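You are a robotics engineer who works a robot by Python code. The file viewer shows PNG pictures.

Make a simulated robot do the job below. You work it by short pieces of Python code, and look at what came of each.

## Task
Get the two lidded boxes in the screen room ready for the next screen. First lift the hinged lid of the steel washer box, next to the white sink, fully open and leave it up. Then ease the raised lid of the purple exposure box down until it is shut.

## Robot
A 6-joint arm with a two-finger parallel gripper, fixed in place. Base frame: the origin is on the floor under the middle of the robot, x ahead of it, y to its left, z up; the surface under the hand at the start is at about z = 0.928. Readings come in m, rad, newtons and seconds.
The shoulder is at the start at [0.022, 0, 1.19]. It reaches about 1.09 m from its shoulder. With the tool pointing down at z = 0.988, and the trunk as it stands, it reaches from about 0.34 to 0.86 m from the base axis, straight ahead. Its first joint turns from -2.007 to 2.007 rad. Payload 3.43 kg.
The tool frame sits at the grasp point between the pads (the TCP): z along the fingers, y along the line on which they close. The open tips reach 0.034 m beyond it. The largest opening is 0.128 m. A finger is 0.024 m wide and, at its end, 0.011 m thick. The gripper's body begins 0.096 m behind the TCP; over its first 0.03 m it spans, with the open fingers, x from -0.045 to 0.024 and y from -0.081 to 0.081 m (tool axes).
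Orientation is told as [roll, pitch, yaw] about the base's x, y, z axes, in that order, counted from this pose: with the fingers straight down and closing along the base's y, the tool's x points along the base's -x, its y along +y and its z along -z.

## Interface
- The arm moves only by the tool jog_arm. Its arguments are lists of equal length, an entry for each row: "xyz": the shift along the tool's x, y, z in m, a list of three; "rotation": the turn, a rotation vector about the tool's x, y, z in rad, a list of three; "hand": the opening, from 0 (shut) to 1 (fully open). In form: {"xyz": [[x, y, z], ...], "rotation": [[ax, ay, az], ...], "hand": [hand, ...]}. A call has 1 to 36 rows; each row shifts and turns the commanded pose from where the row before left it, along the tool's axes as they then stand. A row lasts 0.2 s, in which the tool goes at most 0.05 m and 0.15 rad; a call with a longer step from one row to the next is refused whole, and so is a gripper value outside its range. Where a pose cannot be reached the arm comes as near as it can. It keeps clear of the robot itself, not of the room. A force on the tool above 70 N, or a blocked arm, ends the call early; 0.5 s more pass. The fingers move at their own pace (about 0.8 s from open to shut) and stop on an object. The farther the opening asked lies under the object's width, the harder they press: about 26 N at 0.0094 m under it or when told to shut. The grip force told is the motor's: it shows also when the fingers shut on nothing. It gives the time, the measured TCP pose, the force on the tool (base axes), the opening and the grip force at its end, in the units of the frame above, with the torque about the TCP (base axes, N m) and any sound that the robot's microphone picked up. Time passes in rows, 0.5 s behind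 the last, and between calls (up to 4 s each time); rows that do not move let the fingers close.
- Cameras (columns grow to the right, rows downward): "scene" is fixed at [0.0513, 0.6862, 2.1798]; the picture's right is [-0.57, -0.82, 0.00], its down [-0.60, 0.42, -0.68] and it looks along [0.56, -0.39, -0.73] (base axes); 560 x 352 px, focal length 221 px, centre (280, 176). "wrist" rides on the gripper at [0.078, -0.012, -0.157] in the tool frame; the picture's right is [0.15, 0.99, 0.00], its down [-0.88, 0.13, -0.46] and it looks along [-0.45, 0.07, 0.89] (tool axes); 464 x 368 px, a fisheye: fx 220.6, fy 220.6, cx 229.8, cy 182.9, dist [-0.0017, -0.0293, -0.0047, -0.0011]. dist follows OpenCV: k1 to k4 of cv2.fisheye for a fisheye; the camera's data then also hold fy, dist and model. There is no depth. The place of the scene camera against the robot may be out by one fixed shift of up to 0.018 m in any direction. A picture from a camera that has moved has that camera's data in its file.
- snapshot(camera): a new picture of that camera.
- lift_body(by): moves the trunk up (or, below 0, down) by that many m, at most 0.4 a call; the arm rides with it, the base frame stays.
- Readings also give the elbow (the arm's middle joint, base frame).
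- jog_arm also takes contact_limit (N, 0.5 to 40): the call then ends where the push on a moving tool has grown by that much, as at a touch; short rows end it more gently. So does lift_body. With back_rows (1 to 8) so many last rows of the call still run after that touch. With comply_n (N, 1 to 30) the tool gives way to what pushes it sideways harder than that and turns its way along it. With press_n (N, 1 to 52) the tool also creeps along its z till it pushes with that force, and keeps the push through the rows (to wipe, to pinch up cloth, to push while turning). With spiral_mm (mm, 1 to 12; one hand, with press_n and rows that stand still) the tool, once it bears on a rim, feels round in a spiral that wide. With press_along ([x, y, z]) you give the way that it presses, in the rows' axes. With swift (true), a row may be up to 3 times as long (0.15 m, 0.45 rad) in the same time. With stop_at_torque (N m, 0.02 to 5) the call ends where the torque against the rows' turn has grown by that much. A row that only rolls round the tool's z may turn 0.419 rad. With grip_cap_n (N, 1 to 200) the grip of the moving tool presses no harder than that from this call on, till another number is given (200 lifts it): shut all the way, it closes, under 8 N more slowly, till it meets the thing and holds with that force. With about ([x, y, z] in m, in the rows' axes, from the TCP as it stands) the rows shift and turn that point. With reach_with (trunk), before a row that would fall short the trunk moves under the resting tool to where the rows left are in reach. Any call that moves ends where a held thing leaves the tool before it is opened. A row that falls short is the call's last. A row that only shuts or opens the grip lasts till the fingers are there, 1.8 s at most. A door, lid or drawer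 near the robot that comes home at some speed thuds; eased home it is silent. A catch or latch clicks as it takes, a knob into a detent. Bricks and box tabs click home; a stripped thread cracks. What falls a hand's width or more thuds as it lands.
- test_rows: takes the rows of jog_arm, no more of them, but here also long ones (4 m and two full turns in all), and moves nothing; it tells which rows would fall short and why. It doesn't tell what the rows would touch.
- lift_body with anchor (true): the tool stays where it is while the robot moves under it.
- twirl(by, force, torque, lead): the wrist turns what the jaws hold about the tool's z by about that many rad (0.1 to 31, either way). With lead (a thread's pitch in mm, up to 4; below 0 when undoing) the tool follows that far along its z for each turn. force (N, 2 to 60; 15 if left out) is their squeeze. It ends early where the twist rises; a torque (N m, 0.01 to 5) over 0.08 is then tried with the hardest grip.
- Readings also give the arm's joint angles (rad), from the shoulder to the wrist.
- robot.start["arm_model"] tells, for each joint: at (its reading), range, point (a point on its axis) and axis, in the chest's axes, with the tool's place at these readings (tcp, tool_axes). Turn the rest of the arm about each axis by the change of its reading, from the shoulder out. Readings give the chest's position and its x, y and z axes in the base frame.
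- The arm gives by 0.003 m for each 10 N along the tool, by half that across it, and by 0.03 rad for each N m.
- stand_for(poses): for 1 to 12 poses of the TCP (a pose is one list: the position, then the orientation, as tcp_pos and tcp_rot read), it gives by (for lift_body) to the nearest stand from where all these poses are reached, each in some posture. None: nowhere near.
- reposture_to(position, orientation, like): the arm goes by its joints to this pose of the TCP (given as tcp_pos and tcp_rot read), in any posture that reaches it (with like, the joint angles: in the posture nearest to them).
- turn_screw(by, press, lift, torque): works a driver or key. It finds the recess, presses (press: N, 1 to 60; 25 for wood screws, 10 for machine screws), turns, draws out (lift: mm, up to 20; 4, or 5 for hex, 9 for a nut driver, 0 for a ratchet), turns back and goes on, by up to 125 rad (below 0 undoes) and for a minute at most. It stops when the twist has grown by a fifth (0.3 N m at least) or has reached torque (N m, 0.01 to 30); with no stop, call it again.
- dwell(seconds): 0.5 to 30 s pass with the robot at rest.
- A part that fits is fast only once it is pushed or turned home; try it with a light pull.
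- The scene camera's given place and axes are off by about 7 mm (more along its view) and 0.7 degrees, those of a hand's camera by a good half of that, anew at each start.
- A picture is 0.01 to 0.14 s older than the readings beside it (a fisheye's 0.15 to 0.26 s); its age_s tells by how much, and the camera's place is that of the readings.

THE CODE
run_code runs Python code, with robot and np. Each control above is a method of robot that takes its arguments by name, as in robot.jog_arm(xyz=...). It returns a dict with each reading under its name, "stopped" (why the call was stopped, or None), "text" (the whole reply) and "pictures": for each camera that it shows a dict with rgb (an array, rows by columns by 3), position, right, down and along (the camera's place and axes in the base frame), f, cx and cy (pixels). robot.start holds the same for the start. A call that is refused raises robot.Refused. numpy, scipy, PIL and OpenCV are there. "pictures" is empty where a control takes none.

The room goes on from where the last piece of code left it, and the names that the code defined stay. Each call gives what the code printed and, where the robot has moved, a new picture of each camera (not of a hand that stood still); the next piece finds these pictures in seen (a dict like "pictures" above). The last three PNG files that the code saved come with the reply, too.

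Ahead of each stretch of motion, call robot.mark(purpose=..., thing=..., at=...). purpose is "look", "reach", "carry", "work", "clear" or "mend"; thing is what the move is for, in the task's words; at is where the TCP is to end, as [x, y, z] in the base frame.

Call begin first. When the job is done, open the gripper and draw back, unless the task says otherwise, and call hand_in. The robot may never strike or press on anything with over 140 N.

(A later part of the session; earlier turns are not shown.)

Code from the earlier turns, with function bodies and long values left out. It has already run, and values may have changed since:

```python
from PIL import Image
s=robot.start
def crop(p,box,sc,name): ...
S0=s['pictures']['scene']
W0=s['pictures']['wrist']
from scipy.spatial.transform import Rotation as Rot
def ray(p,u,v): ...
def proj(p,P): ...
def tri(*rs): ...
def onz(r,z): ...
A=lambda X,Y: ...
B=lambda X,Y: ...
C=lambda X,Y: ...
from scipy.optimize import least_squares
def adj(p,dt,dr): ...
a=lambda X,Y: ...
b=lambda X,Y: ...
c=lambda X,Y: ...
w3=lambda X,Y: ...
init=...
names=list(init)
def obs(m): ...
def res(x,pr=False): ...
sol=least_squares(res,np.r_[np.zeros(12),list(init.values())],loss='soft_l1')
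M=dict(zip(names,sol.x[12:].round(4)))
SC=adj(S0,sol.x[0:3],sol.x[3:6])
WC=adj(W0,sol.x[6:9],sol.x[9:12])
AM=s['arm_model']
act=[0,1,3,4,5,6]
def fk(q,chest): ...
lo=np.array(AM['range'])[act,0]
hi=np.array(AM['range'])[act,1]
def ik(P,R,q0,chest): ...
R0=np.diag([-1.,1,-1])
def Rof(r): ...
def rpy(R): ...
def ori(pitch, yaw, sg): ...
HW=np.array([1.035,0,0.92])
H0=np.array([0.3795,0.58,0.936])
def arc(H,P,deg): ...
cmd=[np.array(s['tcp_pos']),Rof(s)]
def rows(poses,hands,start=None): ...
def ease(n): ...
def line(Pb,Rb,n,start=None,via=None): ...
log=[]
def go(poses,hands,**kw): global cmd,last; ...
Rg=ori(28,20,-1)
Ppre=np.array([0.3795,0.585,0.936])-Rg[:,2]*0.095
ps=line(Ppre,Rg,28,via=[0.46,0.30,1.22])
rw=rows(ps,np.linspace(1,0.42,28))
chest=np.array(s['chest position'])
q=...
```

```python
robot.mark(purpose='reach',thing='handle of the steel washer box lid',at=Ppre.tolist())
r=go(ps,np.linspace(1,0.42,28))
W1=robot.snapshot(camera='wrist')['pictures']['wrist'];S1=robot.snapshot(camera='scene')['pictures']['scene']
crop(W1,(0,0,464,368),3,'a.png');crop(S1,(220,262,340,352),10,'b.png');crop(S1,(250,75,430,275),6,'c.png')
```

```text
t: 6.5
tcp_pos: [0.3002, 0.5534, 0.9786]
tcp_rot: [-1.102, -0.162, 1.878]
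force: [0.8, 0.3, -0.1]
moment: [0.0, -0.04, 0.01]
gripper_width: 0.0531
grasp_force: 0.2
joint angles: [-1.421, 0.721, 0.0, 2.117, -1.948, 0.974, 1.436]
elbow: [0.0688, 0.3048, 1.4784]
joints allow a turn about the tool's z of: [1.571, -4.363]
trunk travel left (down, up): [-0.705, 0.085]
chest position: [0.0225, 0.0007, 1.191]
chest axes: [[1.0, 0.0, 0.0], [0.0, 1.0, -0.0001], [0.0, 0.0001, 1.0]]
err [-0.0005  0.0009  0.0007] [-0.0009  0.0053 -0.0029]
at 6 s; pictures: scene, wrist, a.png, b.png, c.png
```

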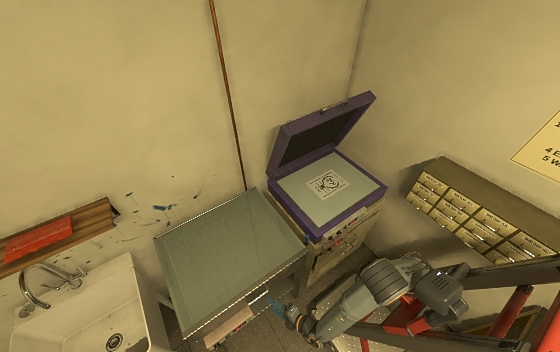

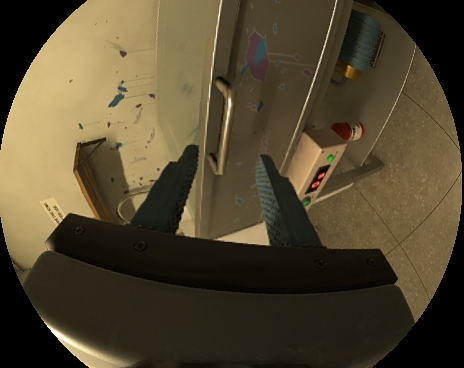

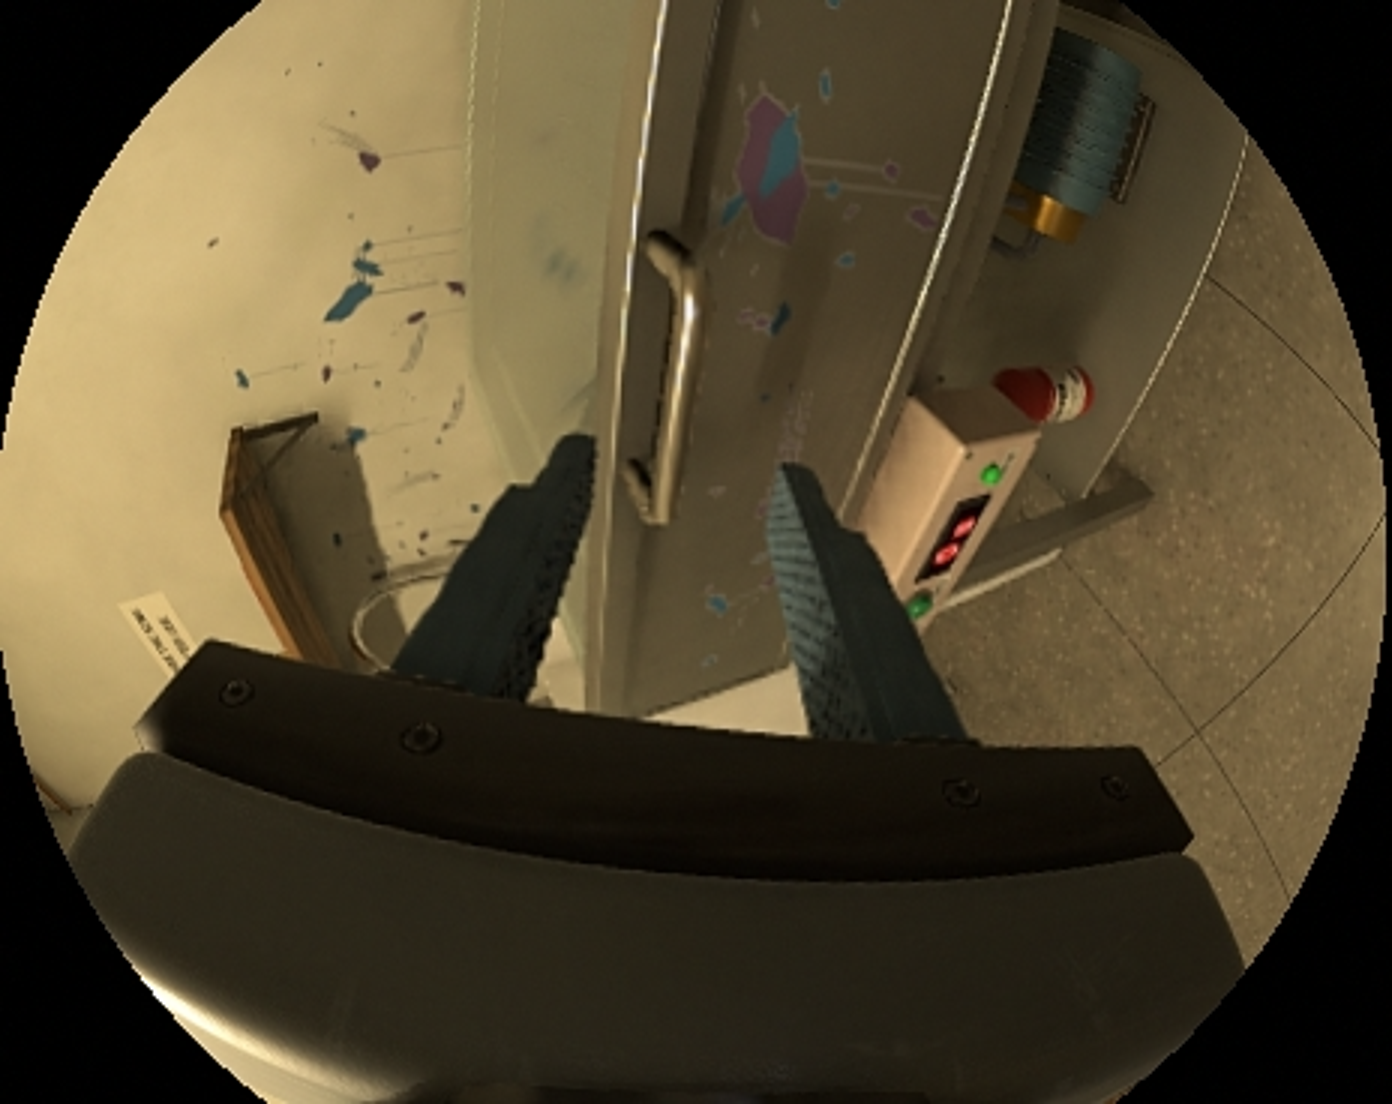

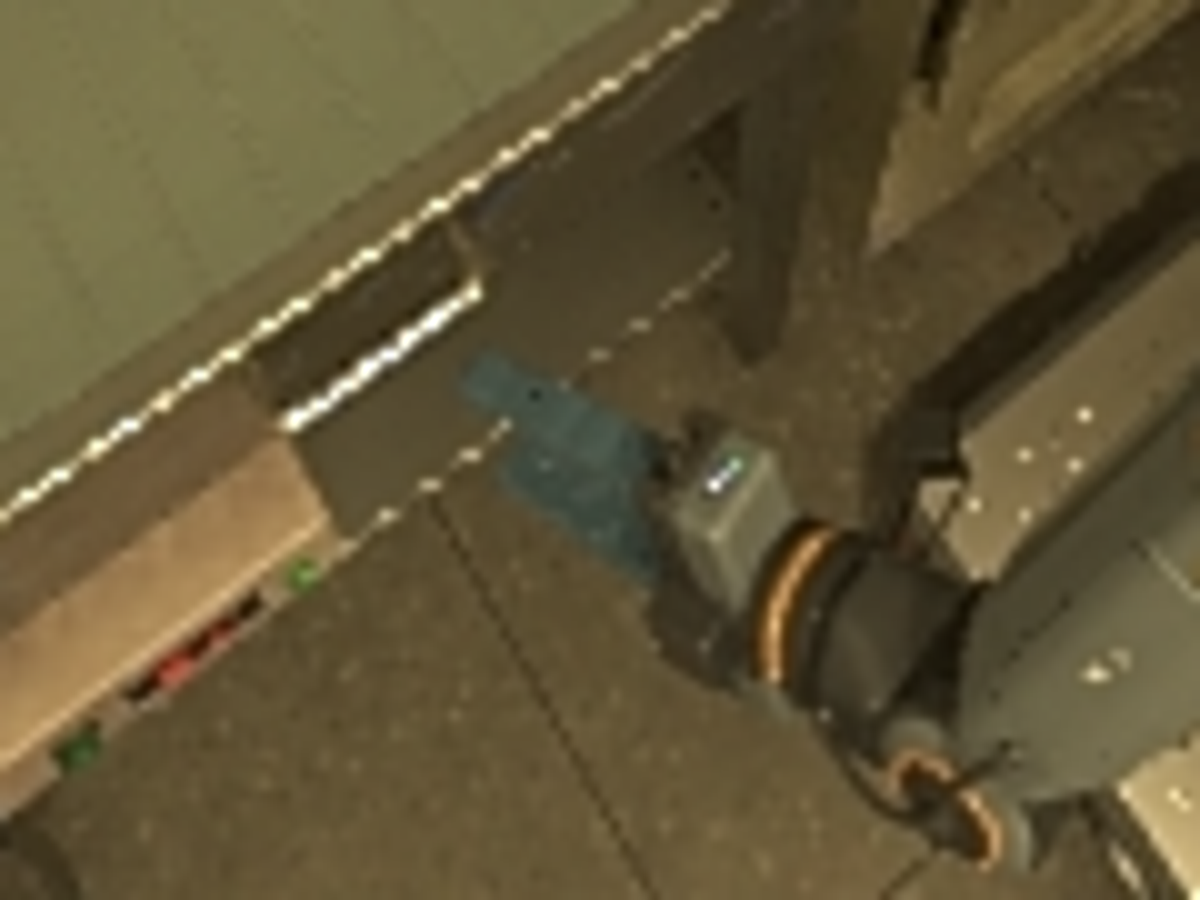

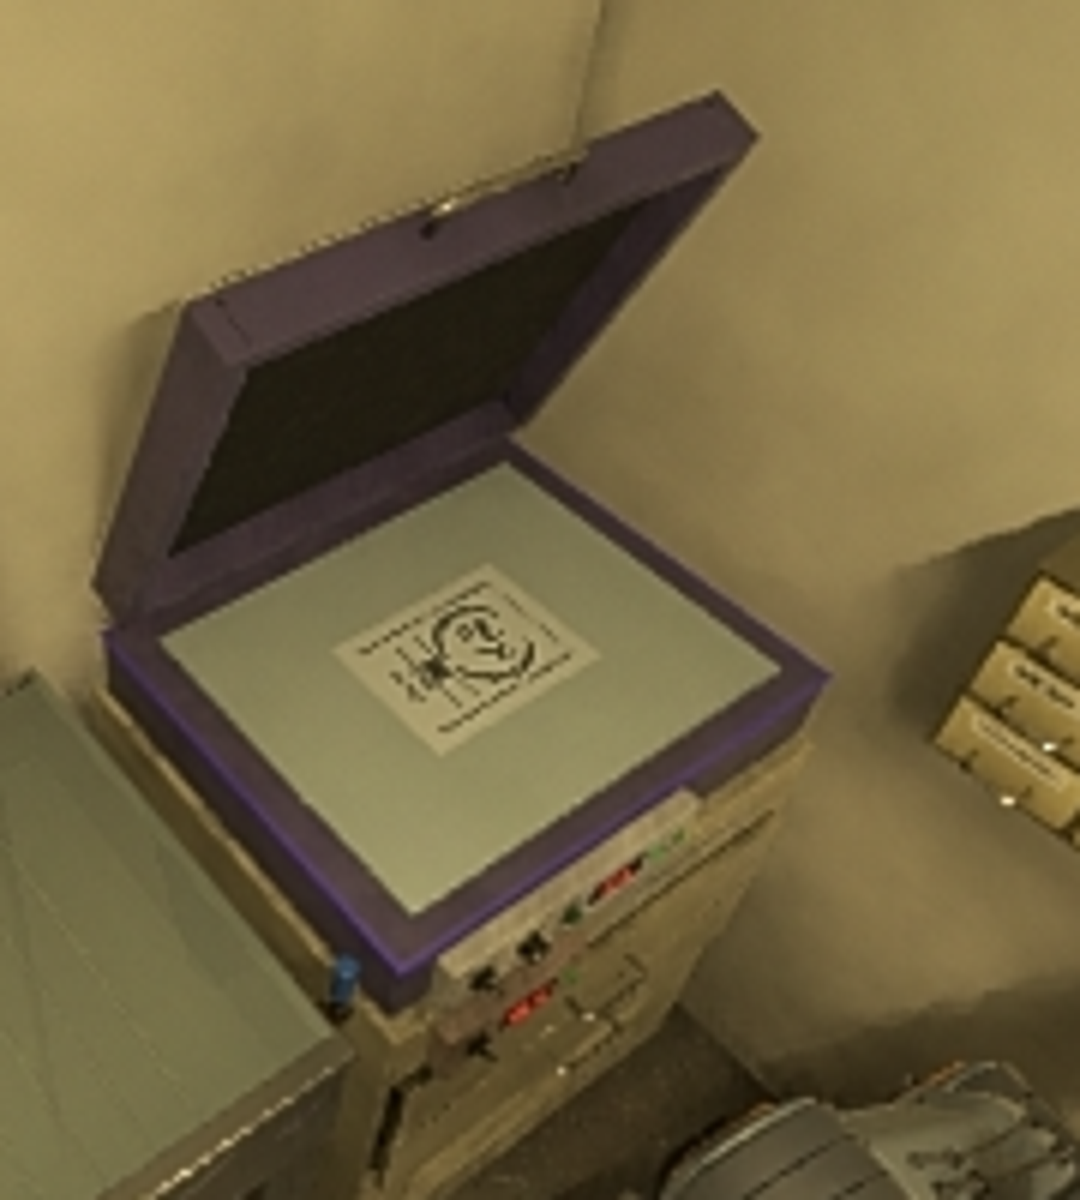

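```python
r1=r
def adjw(p,dt,dr):
    Rc=np.c_[p['right'],p['down'],p['along']];return adj(p,Rc@dt,Rc@dr)
init=dict(pxf=.466,pxb=1.03,pyl=.11,pyr=-.59,gxf=.51,gxb=.99,gyl=.065,gyr=-.54,pz=.928,
 wxf=.42,wxb=1.03,wyr=.22,wyl=.96,wz=.93,wzb=.92,hx=.376,hz=.93,hw=.056,yaw=0,th=1.1,T=.08,ph=.04,phw=.09,phz=.04,lx=1.03,lz=.94,
 s1x=1.09,s1y=.84,s1z=1.085,s2x=1.09,s2y=.85,s2z=.91,s3x=1.09,s3y=.6,s3z=1.05)
names=list(init)
d10=lambda X,Y:(220+X/10,262+Y/10)
def lidp(g,u,v,y): return [g.lx-u*np.cos(g.th)+v*np.sin(g.th),y,g.lz+u*np.sin(g.th)+v*np.cos(g.th)]
def obs(m):
    g=type('g',(),m);hy=(g.wyr+g.wyl)/2;py=(g.pyl+g.pyr)/2
    L=g.pxb-g.pxf;lid=lambda u,v,y:lidp(g,u,v,y)
    s1=[g.s1x,g.s1y,g.s1z];s2=[g.s2x,g.s2y,g.s2z];s3=[g.s3x,g.s3y,g.s3z]
    return [('S',[g.pxf,g.pyl,g.pz],b(402,972)),('W',[g.pxf,g.pyl,g.pz],c(243,130)),
    ('S',[g.pxf,g.pyr,g.pz],b(832,677)),('W',[g.pxf,g.pyr,g.pz],w3(246,140)),
    ('S',[g.pxb,g.pyl,g.pz],b(105,632)),('S',[g.pxb,g.pyr,g.pz],b(510,432)),
    ('S',[g.gxf,g.gyl,g.pz],b(413,913)),('W',[g.gxf,g.gyl,g.pz],c(148,173)),
    ('S',[g.gxf,g.gyr,g.pz],b(782,667)),('W',[g.gxf,g.gyr,g.pz],w3(274,172)),
    ('S',[g.gxb,g.gyl,g.pz],b(160,637)),('W',[g.gxb,g.gyl,g.pz],w3(815,686)),
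    ('S',[g.gxb,g.gyr,g.pz],b(507,461)),
    ('S',[g.wxf,g.wyr,g.wz],a(1015,483)),('W',[g.wxf,g.wyr,g.wz],c(428,115)),
    ('S',[g.wxf,g.wyl,g.wz],a(260,1018)),
    ('S',[g.wxb,g.wyl,g.wzb],a(80,410)),('W',[g.wxb,g.wyl,g.wzb],c(712,1006)),
    ('S',[g.wxb,g.wyr,g.wzb],a(697,100)),('W',[g.wxb,g.wyr,g.wzb],c(140,1008)),
    ('S',[g.hx,hy-g.hw,g.hz],d10(478,290)),('W',[g.hx,hy-g.hw,g.hz],c(736,245)),('W1',[g.hx,hy-g.hw,g.hz],w3(692,282)),
    ('S',[g.hx,hy+g.hw,g.hz],d10(285,424)),('W',[g.hx,hy+g.hw,g.hz],c(803,303)),('W1',[g.hx,hy+g.hw,g.hz],w3(660,516)),
    ('W1',[g.wxf,hy-g.hw,g.hz],w3(659,243)),('W1',[g.wxf,hy+g.hw,g.hz],w3(634,466)),
    ('S',lid(0,g.T,g.pyl),b(92,585)),('S',lid(L,g.T,g.pyl),b(188,305)),('S',lid(L,0,g.pyl),b(232,370)),
    ('S',lid(L,g.T,g.pyr),b(718,90)),('S',lid(L,0,g.pyr),b(760,135)),('S',lid(0,0,g.pyr),b(518,428)),
    ('S',lid(L,g.phz,py+g.phw),b(428,232)),('S',lid(L,g.phz,py-g.phw),b(562,178)),
    ('S',lid(L+g.ph,g.phz,py+g.phw),b(440,207)),('S',lid(L+g.ph,g.phz,py-g.phw),b(580,153)),
    ('S',s1,a(120,228)),('W',s1,c(700,1160)),('W1',s1,w3(349,302)),
    ('S',s2,a(170,322)),('W',s2,c(631,1049)),('W1',s2,w3(456,288)),
    ('S',s3,a(332,162)),('W1',s3,w3(369,160)),
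    ('S',np.array(r1['tcp_pos'])+Rof(r1)@[0,-0.032,0.034],d10(472,368)),
    ]+extra(g)
extra=lambda g:[]
Ws={'W':W0,'W1':W1}
def res(x,pr=False):
    m=dict(zip(names,x[12:]));cs={k:adjw(v,x[6:9],x[9:12]) for k,v in Ws.items()};cs['S']=adj(S0,x[0:3],x[3:6])
    Rz=Rot.from_euler('z',m['yaw'])
    r=[]
    for cam,P,uv in obs(m):
        e=(proj(cs[cam],Rz.apply(P))-uv)
        if pr and np.abs(e).max()>0.8: print(cam,np.array(P),e)
        r+=list(e/0.6)
    r+=list(x[0:3]/.012)+list(x[3:6]/.01)+list(x[6:9]/.003)+list(x[9:12]/.005)+[(m['pz']-.928)/.004]
    return np.array(r)
def solve():
    global sol,M,SC
    sol=least_squares(res,np.r_[np.zeros(12),list(init.values())],loss='soft_l1')
    res(sol.x,True)
    print(sol.x[:12]);M=dict(zip(names,sol.x[12:].round(4).tolist()));print(M)
    SC=adj(S0,sol.x[0:3],sol.x[3:6])
solve()
Wc=adjw(W1,sol.x[6:9],sol.x[9:12])
for y in(-.0265,.0265):
    P=np.array(r1['tcp_pos'])+Rof(r1)@[0.012,y,0.034];print(proj(Wc,P)*3,proj(W1,P)*3)
print(tri(ray(Wc,*w3(692,282)),ray(SC,*d10(478,290))),tri(ray(Wc,*w3(660,516)),ray(SC,*d10(285,424))))
```

```text
S [ 1.0556 -0.5777  0.929 ] [-1.1603 -0.0139]
W [1.0049 0.0682 0.929 ] [-1.0186 -0.1609]
W [0.4328 0.2207 0.9458] [ 0.168  -0.8829]
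S [0.3947 0.5298 0.9367] [ 0.4158 -1.3874]
W1 [0.3947 0.5298 0.9367] [ 1.2559 -0.0192]
W [0.3947 0.6499 0.9367] [-0.1557  0.9928]
W1 [0.4328 0.5298 0.9367] [-1.2537  0.3708]
S [ 1.019  -0.5777  0.9636] [ 1.1525 -0.2796]
W [1.0997 0.8487 0.9344] [1.049  0.2993]
S [0.3435 0.5649 0.9916] [0.0065 1.0821]
[ 0.0049 -0.0124  0.0005  0.0011 -0.0163 -0.0002 -0.0001  0.0031  0.0022  0.0001 -0.0067  0.0019]
{'pxf': 0.4817, 'pxb': 1.0556, 'pyl': 0.1163, 'pyr': -0.5777, 'gxf': 0.5221, 'gxb': 1.0049, 'gyl': 0.0682, 'gyr': -0.5338, 'pz': 0.929, 'wxf': 0.4328, 'wxb': 1.0479, 'wyr': 0.2207, 'wyl': 0.9591, 'wz': 0.9458, 'wzb': 0.932, 'hx': 0.3947, 'hz': 0.9367, 'hw': 0.06, 'yaw': -0.0029, 'th': 1.1819, 'T': 0.0704, 'ph': 0.0364, 'phw': 0.089, 'phz': 0.0459, 'lx': 1.019, 'lz': 0.9636, 's1x': 1.1019, 's1y': 0.839, 's1z': 1.0964, 's2x': 1.0997, 's2y': 0.8487, 's2z': 0.9344, 's3x': 1.1052, 's3y': 0.6333, 's3z': 1.0483}
[615.3363 441.5117] [611.5587 452.3822]
[788.6623 465.2462] [783.2319 476.1267]
(array([0.3937, 0.5312, 0.9377]), [0.0035, 0.0035]) (array([0.3945, 0.6466, 0.9384]), [0.0002, 0.0002])
at 6 s; pictures: none, as the robot has not moved
```

```python
def crop(p,box,sc,name,pts=(),gam=1.0):
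    from PIL import ImageDraw
    im=Image.fromarray((255*(p['rgb']/255.)**gam).astype(np.uint8)).crop(box)
    im=im.resize((im.width*sc,im.height*sc),Image.BICUBIC);d=ImageDraw.Draw(im)
    for P in pts:
        u,v=(proj(p,P)-box[:2])*sc;d.ellipse([u-3,v-3,u+3,v+3],fill='red')
    im.save(name)
crop(W1,(175,65,285,185),10,'a.png',gam=0.7)
crop(W0,(410,75,455,120),20,'b.png',gam=0.8)
```

```text
at 6 s; pictures: a.png, b.png
```

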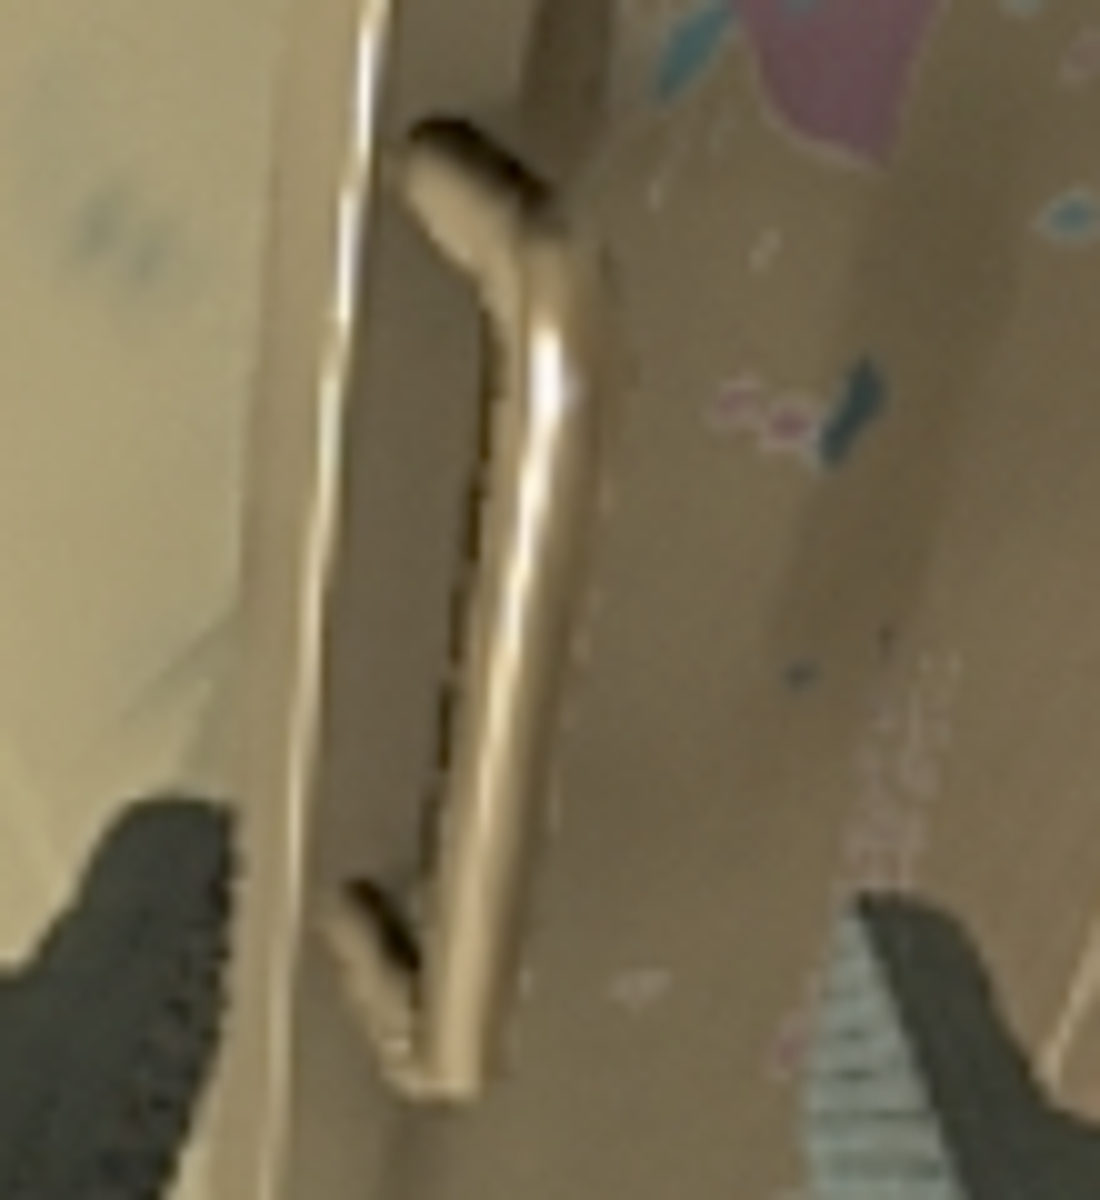

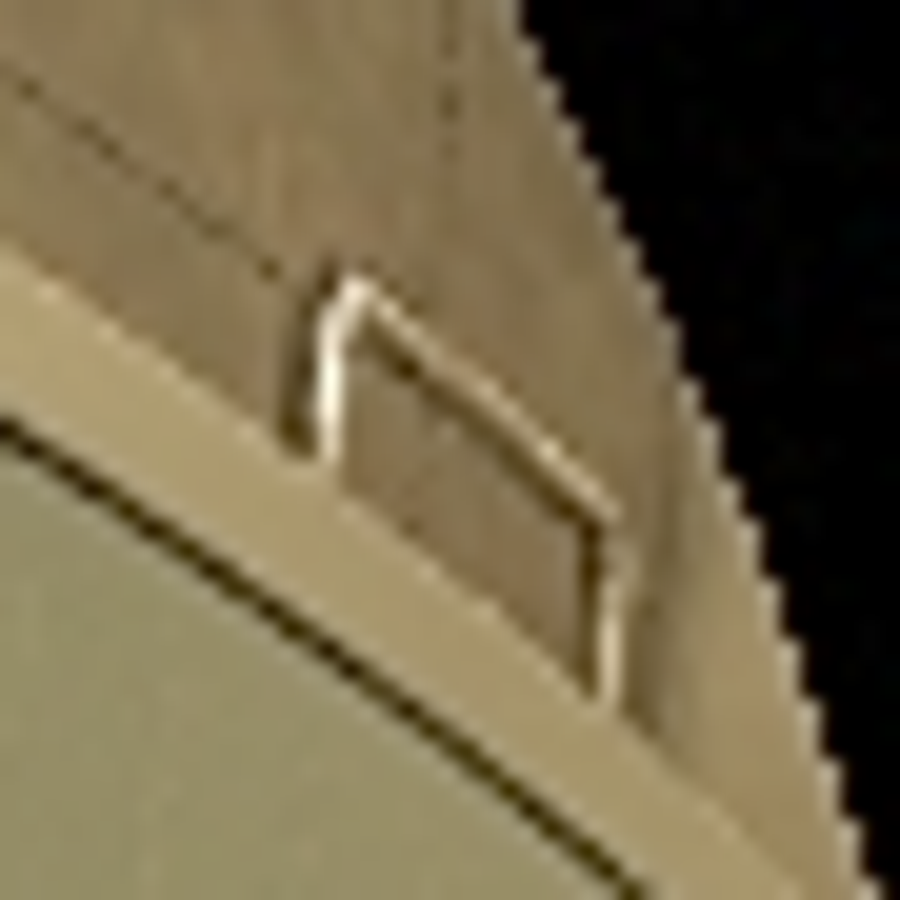

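```python
init.update(fx=.01,fdy=0.001,k1x=.024,k1y=.04,k1z=-.1,k2y=.07);names=list(init)
e10=lambda X,Y:(175+X/10,65+Y/10)
def T(r,v): return np.array(r['tcp_pos'])+Rof(r)@np.array(v)
def extra(g):
    Ri=Rot.from_euler('z',-g.yaw).apply
    return [('W1',Ri(T(r1,[g.fx,-.02655-g.fdy,.034])),e10(238,808)),('W1',Ri(T(r1,[g.fx,.02655+g.fdy,.034])),e10(852,890)),
            ('W',Ri(T(s,[g.fx,-.064-g.fdy,.034])),w3(475,422)),('W',Ri(T(s,[g.fx,.064+g.fdy,.034])),c(98,602)),
            ('W1',[g.hx,(g.wyr+g.wyl)/2-g.hw,g.hz],e10(545,270)),('W1',[g.hx,(g.wyr+g.wyl)/2+g.hw,g.hz],e10(455,1065))]
solve()
Wc=adjw(W1,sol.x[6:9],sol.x[9:12])
print(tri(ray(Wc,*e10(545,270)),ray(SC,*d10(478,290))),tri(ray(Wc,*e10(455,1065)),ray(SC,*d10(285,424))))
print(onz(ray(Wc,*e10(445,165)),M['hz']),onz(ray(Wc,*e10(358,912)),M['hz']))
J=sol.jac;cov=np.linalg.pinv(J.T@J);print(dict(zip(names,np.sqrt(np.diag(cov))[12:].round(4).tolist())))
```

```text
S [ 1.0532 -0.5721  0.9278] [-1.1468 -0.0456]
W [1.0024 0.0705 0.9278] [-0.8745 -0.126 ]
W [0.4333 0.2225 0.9435] [ 0.1886 -1.1004]
S [0.3962 0.5306 0.9322] [ 0.2823 -1.3633]
W [0.3962 0.5306 0.9322] [-1.0077  0.1215]
W [0.3962 0.6502 0.9322] [-0.3067  0.921 ]
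W1 [0.4333 0.5306 0.9322] [-1.4757  0.202 ]
W1 [0.4333 0.6502 0.9322] [-0.842  -0.0032]
S [ 1.0166 -0.5721  0.9621] [ 1.1802 -0.2882]
W [1.0988 0.8484 0.9305] [1.1091 0.3379]
S [0.3435 0.5649 0.9916] [0.1033 1.0736]
W1 [0.3437 0.5539 0.9858] [-0.034   1.2956]
W1 [0.3175 0.5538 0.937 ] [0.4807 1.425 ]
W [ 0.6343 -0.1806  1.2984] [ 0.091  -1.7348]
W [ 0.6341 -0.0503  1.2984] [-0.4086 -2.1232]
W1 [0.3962 0.5306 0.9322] [1.8113 1.4545]
[ 0.0078 -0.0132 -0.0049  0.0015 -0.0152  0.0002  0.0043  0.0016  0.0065  0.0004 -0.0086  0.002 ]
{'pxf': 0.482, 'pxb': 1.0532, 'pyl': 0.1184, 'pyr': -0.5721, 'gxf': 0.5223, 'gxb': 1.0024, 'gyl': 0.0705, 'gyr': -0.5284, 'pz': 0.9278, 'wxf': 0.4333, 'wxb': 1.0468, 'wyr': 0.2225, 'wyl': 0.9583, 'wz': 0.9435, 'wzb': 0.9284, 'hx': 0.3962, 'hz': 0.9322, 'hw': 0.0598, 'yaw': -0.0029, 'th': 1.1831, 'T': 0.0702, 'ph': 0.0363, 'phw': 0.0886, 'phz': 0.0457, 'lx': 1.0166, 'lz': 0.9621, 's1x': 1.1011, 's1y': 0.8387, 's1z': 1.092, 's2x': 1.0988, 's2y': 0.8484, 's2z': 0.9305, 's3x': 1.1048, 's3y': 0.6336, 's3z': 1.0439, 'fx': 0.0128, 'fdy': 0.0012, 'k1x': -0.0108, 'k1y': 0.0434, 'k1z': -0.1083, 'k2y': 0.1202}
(array([0.3951, 0.5307, 0.9339]), [0.0042, 0.0042]) (array([0.3958, 0.6466, 0.9328]), [0.0, 0.0])
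[0.4309 0.5282 0.9322] [0.4337 0.6495 0.9322]
{'pxf': 0.0025, 'pxb': 0.0069, 'pyl': 0.0029, 'pyr': 0.0045, 'gxf': 0.0024, 'gxb': 0.0047, 'gyl': 0.003, 'gyr': 0.0044, 'pz': 0.0029, 'wxf': 0.0025, 'wxb': 0.0054, 'wyr': 0.003, 'wyl': 0.0047, 'wz': 0.0043, 'wzb': 0.0045, 'hx': 0.0022, 'hz': 0.0015, 'hw': 0.0011, 'yaw': 0.0044, 'th': 0.0118, 'T': 0.004, 'ph': 0.0038, 'phw': 0.0024, 'phz': 0.0039, 'lx': 0.0079, 'lz': 0.0056, 's1x': 0.0061, 's1y': 0.0051, 's1z': 0.0033, 's2x': 0.0075, 's2y': 0.0057, 's2z': 0.0049, 's3x': 0.0076, 's3y': 0.0044, 's3z': 0.0034, 'fx': 0.0027, 'fdy': 0.0007, 'k1x': 0.0, 'k1y': 0.0, 'k1z': 0.0, 'k2y': 0.0}
at 6 s; pictures: none, as the robot has not moved
```

```python
H0=np.array([0.3955,0.578,0.9325]);DG=0.015
Pg=H0-Rg[:,2]*DG
robot.mark(purpose='reach',thing='handle of the steel washer box lid',at=Pg.tolist())
ps=line(Pg,Rg,7)+[(Pg,Rg)]
r=go(ps,list(np.linspace(.38,.28,4))+[.28]*3+[0])
r2=r;W2=robot.snapshot(camera='wrist')['pictures']['wrist']
crop(W2,(130,40,330,260),5,'a.png',gam=.7)
```

```text
t: 9.0
tcp_pos: [0.3809, 0.5733, 0.9393]
tcp_rot: [-1.105, -0.16, 1.883]
force: [0.2, -0.3, 0.6]
moment: [-0.02, -0.02, 0.07]
gripper_width: 0.0137
grasp_force: 26.0
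joint angles: [-1.269, 0.846, 0.0, 1.981, -2.105, 0.927, 1.447]
elbow: [0.1207, 0.326, 1.4386]
joints allow a turn about the tool's z of: [1.571, -4.363]
trunk travel left (down, up): [-0.705, 0.085]
chest position: [0.0225, 0.0007, 1.191]
chest axes: [[1.0, 0.0, 0.0], [0.0, 1.0, -0.0002], [0.0, 0.0002, 1.0]]
err [-0.0022  0.0004  0.0002] [-0.0019  0.0019  0.0017]
at 9 s; pictures: scene, wrist, a.png
```

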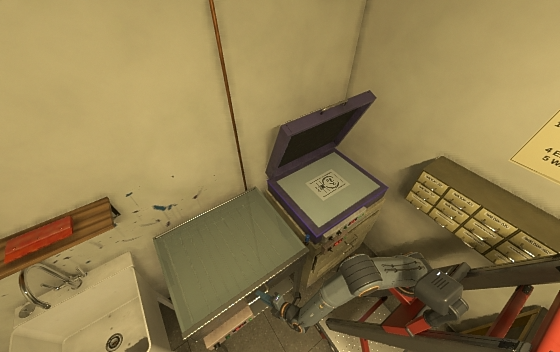

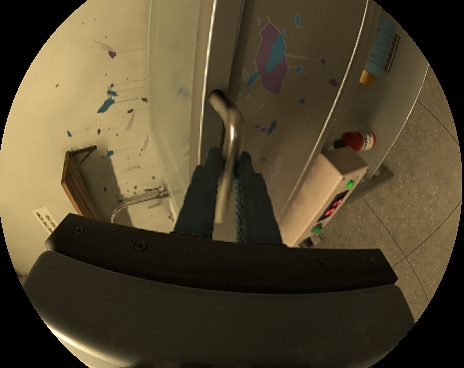

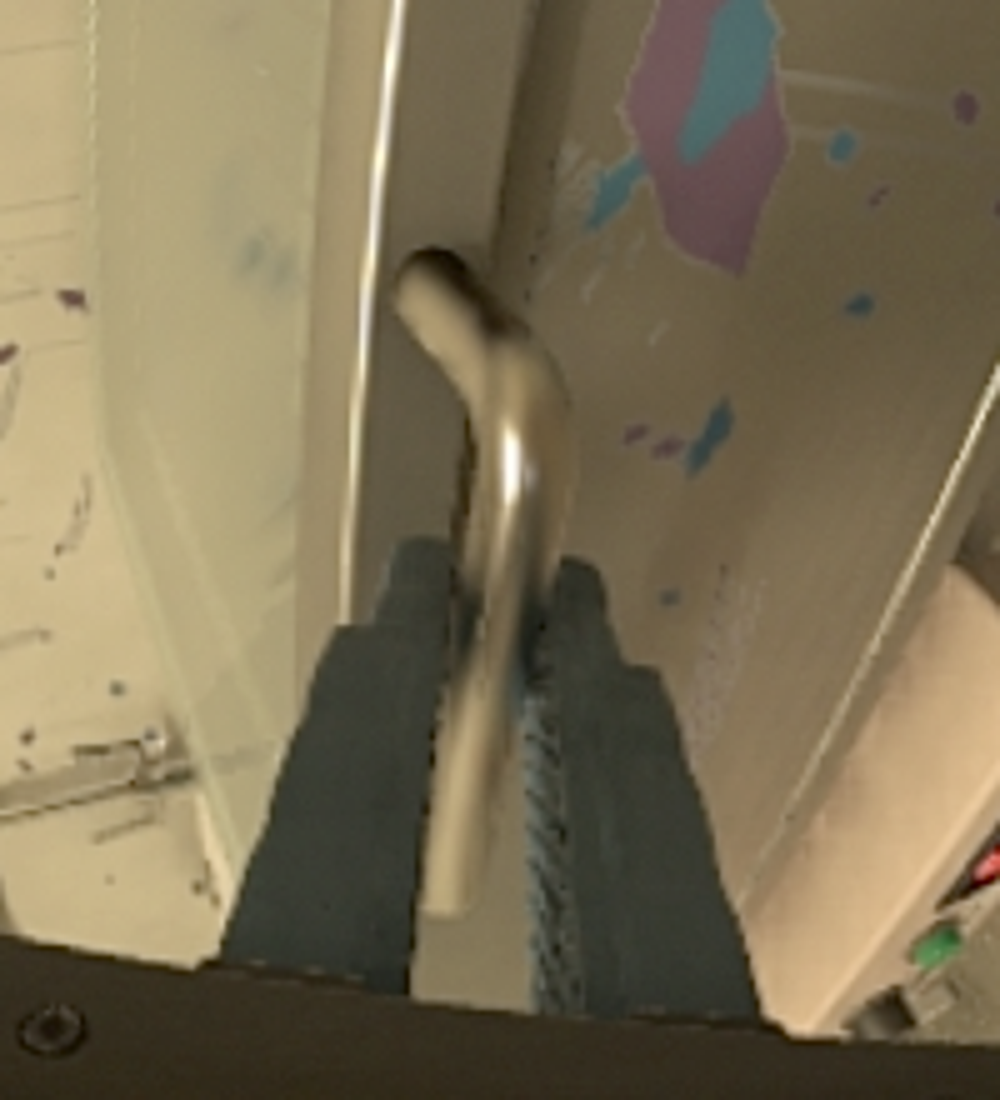

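```python
f5=lambda X,Y:(130+X/5,40+Y/5)
wc=lambda W:adjw(W,sol.x[6:9],sol.x[9:12])
print(tri(ray(wc(W2),*f5(517,395)),ray(wc(W1),*e10(545,270))),tri(ray(wc(W2),*f5(452,895)),ray(wc(W1),*e10(455,1065))))
print(tri(ray(wc(W2),*f5(432,287)),ray(wc(W1),*e10(445,165))))
print([ (proj(wc(W2),[.3955,y,.9325])-[130,40])*5 for y in(.5306,.65)])
HW=np.array([1.040,0,0.926])
def wpose(th):
    R=ori(28-28*th/72,20,-1);return arc(HW,H0,th)-R[:,2]*DG,R
print(robot.test_rows(**rows([wpose(t) for t in np.linspace(2.5,80,32)],0))['text'])
```

```text
(array([0.3819, 0.5197, 0.9424]), [0.0006, 0.0006]) (array([0.3856, 0.6356, 0.9371]), [0.0012, 0.0012])
(array([0.4197, 0.5236, 0.9373]), [0.0002, 0.0002])
[array([523.2689, 404.1987]), array([441.4243, 888.9013])]
would fall short: row 30, 31, 32 (row 30: the arm is stretched; short by 0.017 m and 0.017 rad; no clear posture reaches the last pose from here; with reach_with the robot looks for a place from which the rows are in reach)
at 9 s; pictures: scene, wrist
```

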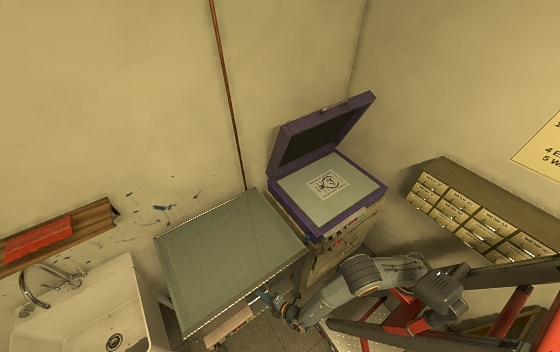

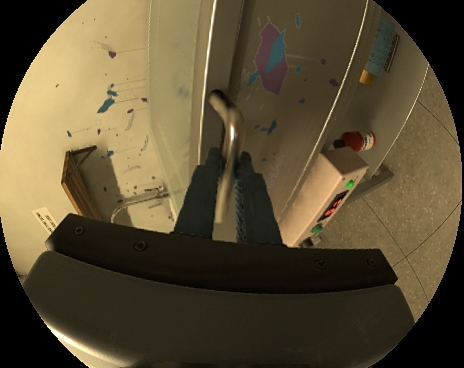

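```python
robot.mark(purpose='work',thing='hinged lid of the steel washer box',at=wpose(68)[0].tolist())
ths=28*ease(14)
r=go([wpose(t) for t in ths],0)
r3=r;W3=robot.snapshot(camera='wrist')['pictures']['wrist'];S3=robot.snapshot(camera='scene')['pictures']['scene']
def wl(th): return [arc(HW,np.array(p),th) for p in([M['wxf'],M['wyr'],M['wz']],[M['wxf'],M['wyl'],M['wz']],[.3955,.5306,.9325],[.3955,.65,.9325],[.432,.5285,.9325],[.432,.65,.9325])]
crop(W3,(130,40,330,260),5,'a.png',pts=wl(28),gam=.7);crop(S3,(100,150,340,352),5,'b.png',pts=wl(28))
```

```text
t: 12.3
tcp_pos: [0.4541, 0.5736, 1.2365]
tcp_rot: [-1.273, -0.105, 1.914]
force: [-18.3, 4.7, -9.1]
moment: [0.18, 0.21, 0.0]
gripper_width: 0.0137
grasp_force: 26.6
joint angles: [-1.164, 0.375, 0.0, 1.943, -1.916, 0.806, 0.878]
elbow: [0.0988, 0.1762, 1.5667]
joints allow a turn about the tool's z of: [2.094, -3.84]
trunk travel left (down, up): [-0.705, 0.085]
chest position: [0.0208, 0.0009, 1.1906]
chest axes: [[1.0, 0.0003, 0.0008], [-0.0003, 1.0, -0.0006], [-0.0008, 0.0006, 1.0]]
err [-0.0064  0.0007 -0.002 ] [-0.0014  0.0166  0.0101]
at 12 s; pictures: scene, wrist, a.png, b.png
```

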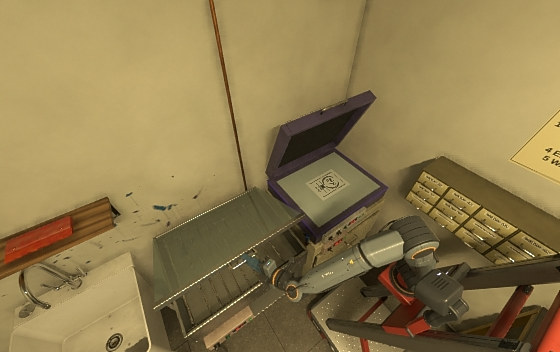

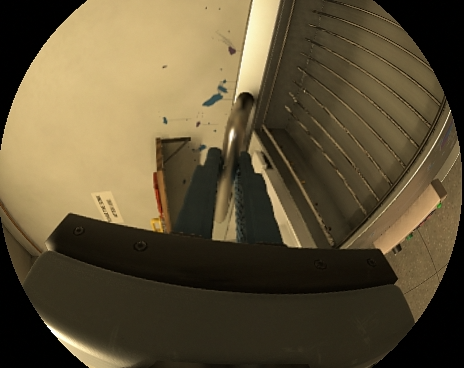

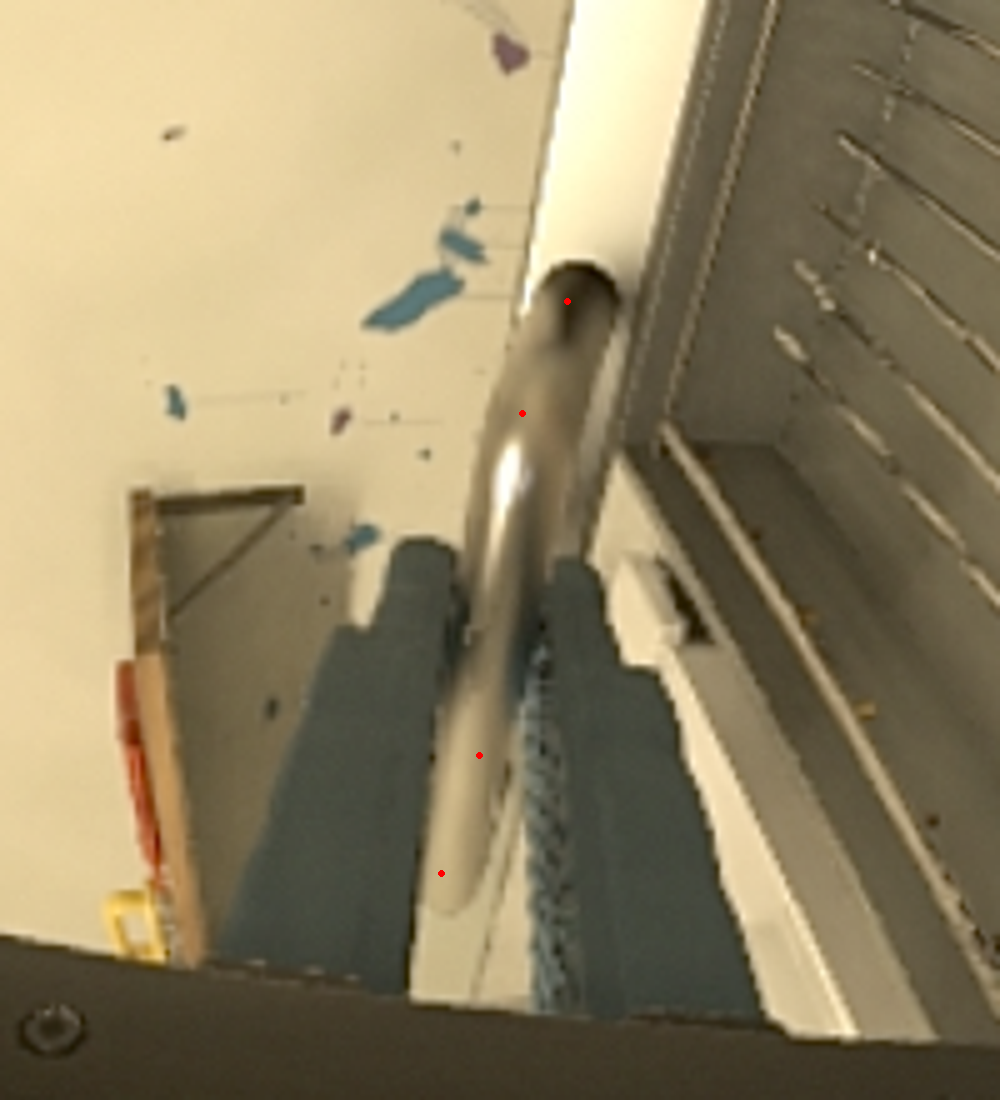

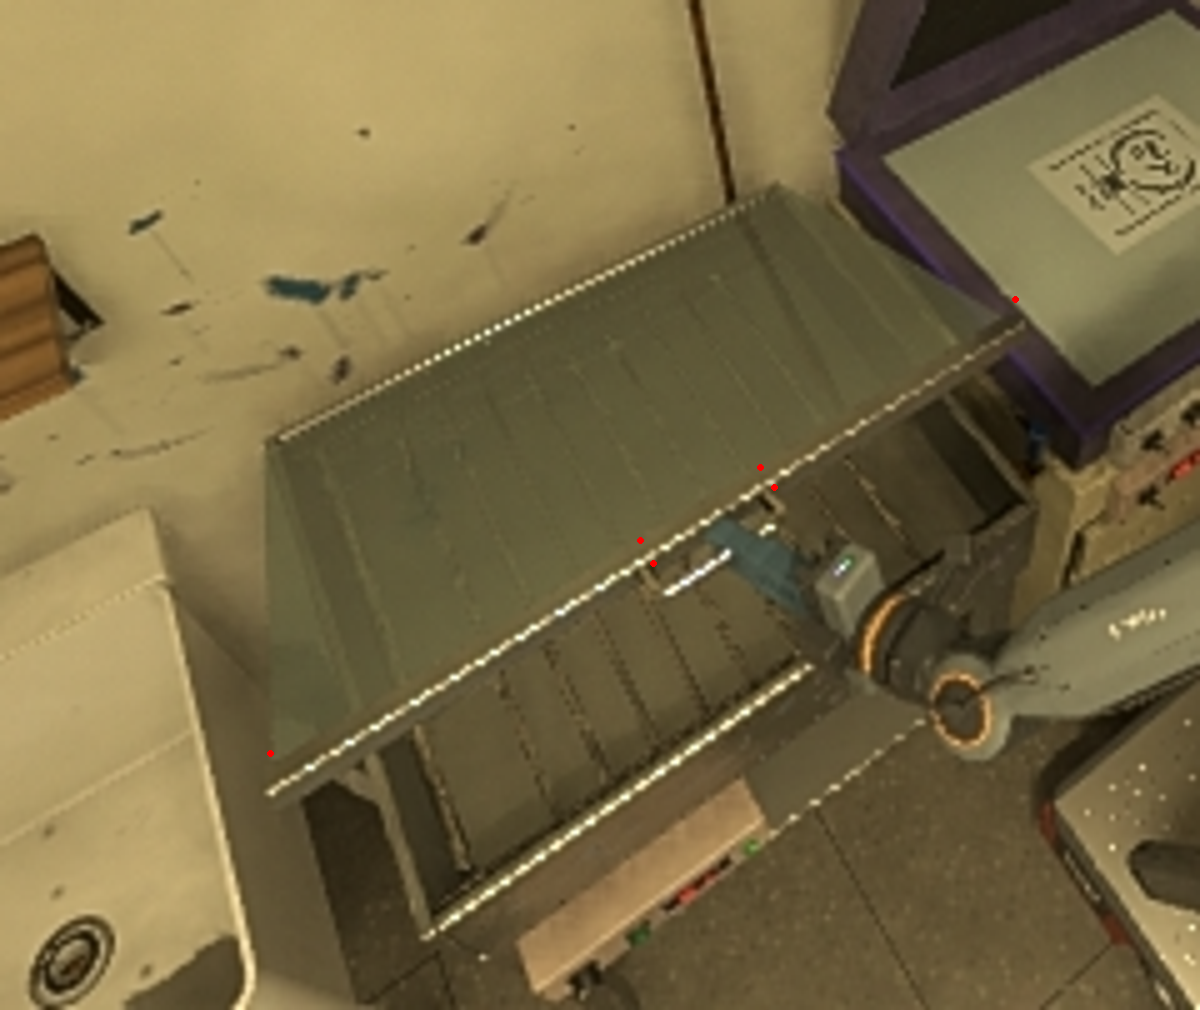

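```python
HW=np.array([1.042,0,0.931])
sc=lambda S:adj(S,sol.x[0:3],sol.x[3:6])
def wstate(r):
    P=T(r,[0,0,DG]);d=P-HW;th=np.arctan2(d[2],-d[0]);t=np.array([np.sin(th),0,np.cos(th)]);n=np.array([-np.cos(th),0,np.sin(th)])
    print('angle',np.degrees(th),'R',np.hypot(d[0],d[2]),'Ft',t@r['force'],'Fr',n@r['force']);return np.degrees(th)
wstate(r2);wstate(r3)
r=go([wpose(t) for t in 28+26*ease(14)],0)
r4=r;th=wstate(r);W4=robot.snapshot(camera='wrist')['pictures']['wrist'];S4=robot.snapshot(camera='scene')['pictures']['scene']
crop(wc(W4),(130,40,330,260),5,'a.png',pts=wl(th),gam=.7);crop(sc(S4),(100,120,340,322),5,'b.png',pts=wl(th))
```

```text
angle 0.1456544060214875 R 0.6486776774764414 Ft 0.6005064904880506 Fr -0.19847406601801876
angle 27.65907040377574 R 0.6486792369225581 Ft -16.555134475261028 Fr 11.984470055285039
t: 15.4
tcp_pos: [0.6433, 0.5743, 1.4567]
tcp_rot: [-1.444, -0.051, 1.912]
force: [-10.6, -3.9, -9.0]
moment: [0.23, 0.17, -0.08]
gripper_width: 0.0137
grasp_force: 25.7
joint angles: [-0.899, 0.417, 0.0, 1.419, -1.763, 0.557, 0.353]
elbow: [0.1507, 0.1609, 1.5561]
joints allow a turn about the tool's z of: [2.618, -3.316]
trunk travel left (down, up): [-0.705, 0.085]
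chest position: [0.0213, 0.0004, 1.1905]
chest axes: [[1.0, -0.0002, 0.0004], [0.0002, 1.0, -0.0001], [-0.0004, 0.0001, 1.0]]
err [-0.0059  0.0014  0.0001] [ 0.0047  0.0144 -0.0049]
angle 53.70447129556526 R 0.6499034731320271 Ft -13.870882035656164 Fr -0.9790973153426099
at 15 s; pictures: scene, wrist, a.png, b.png
```

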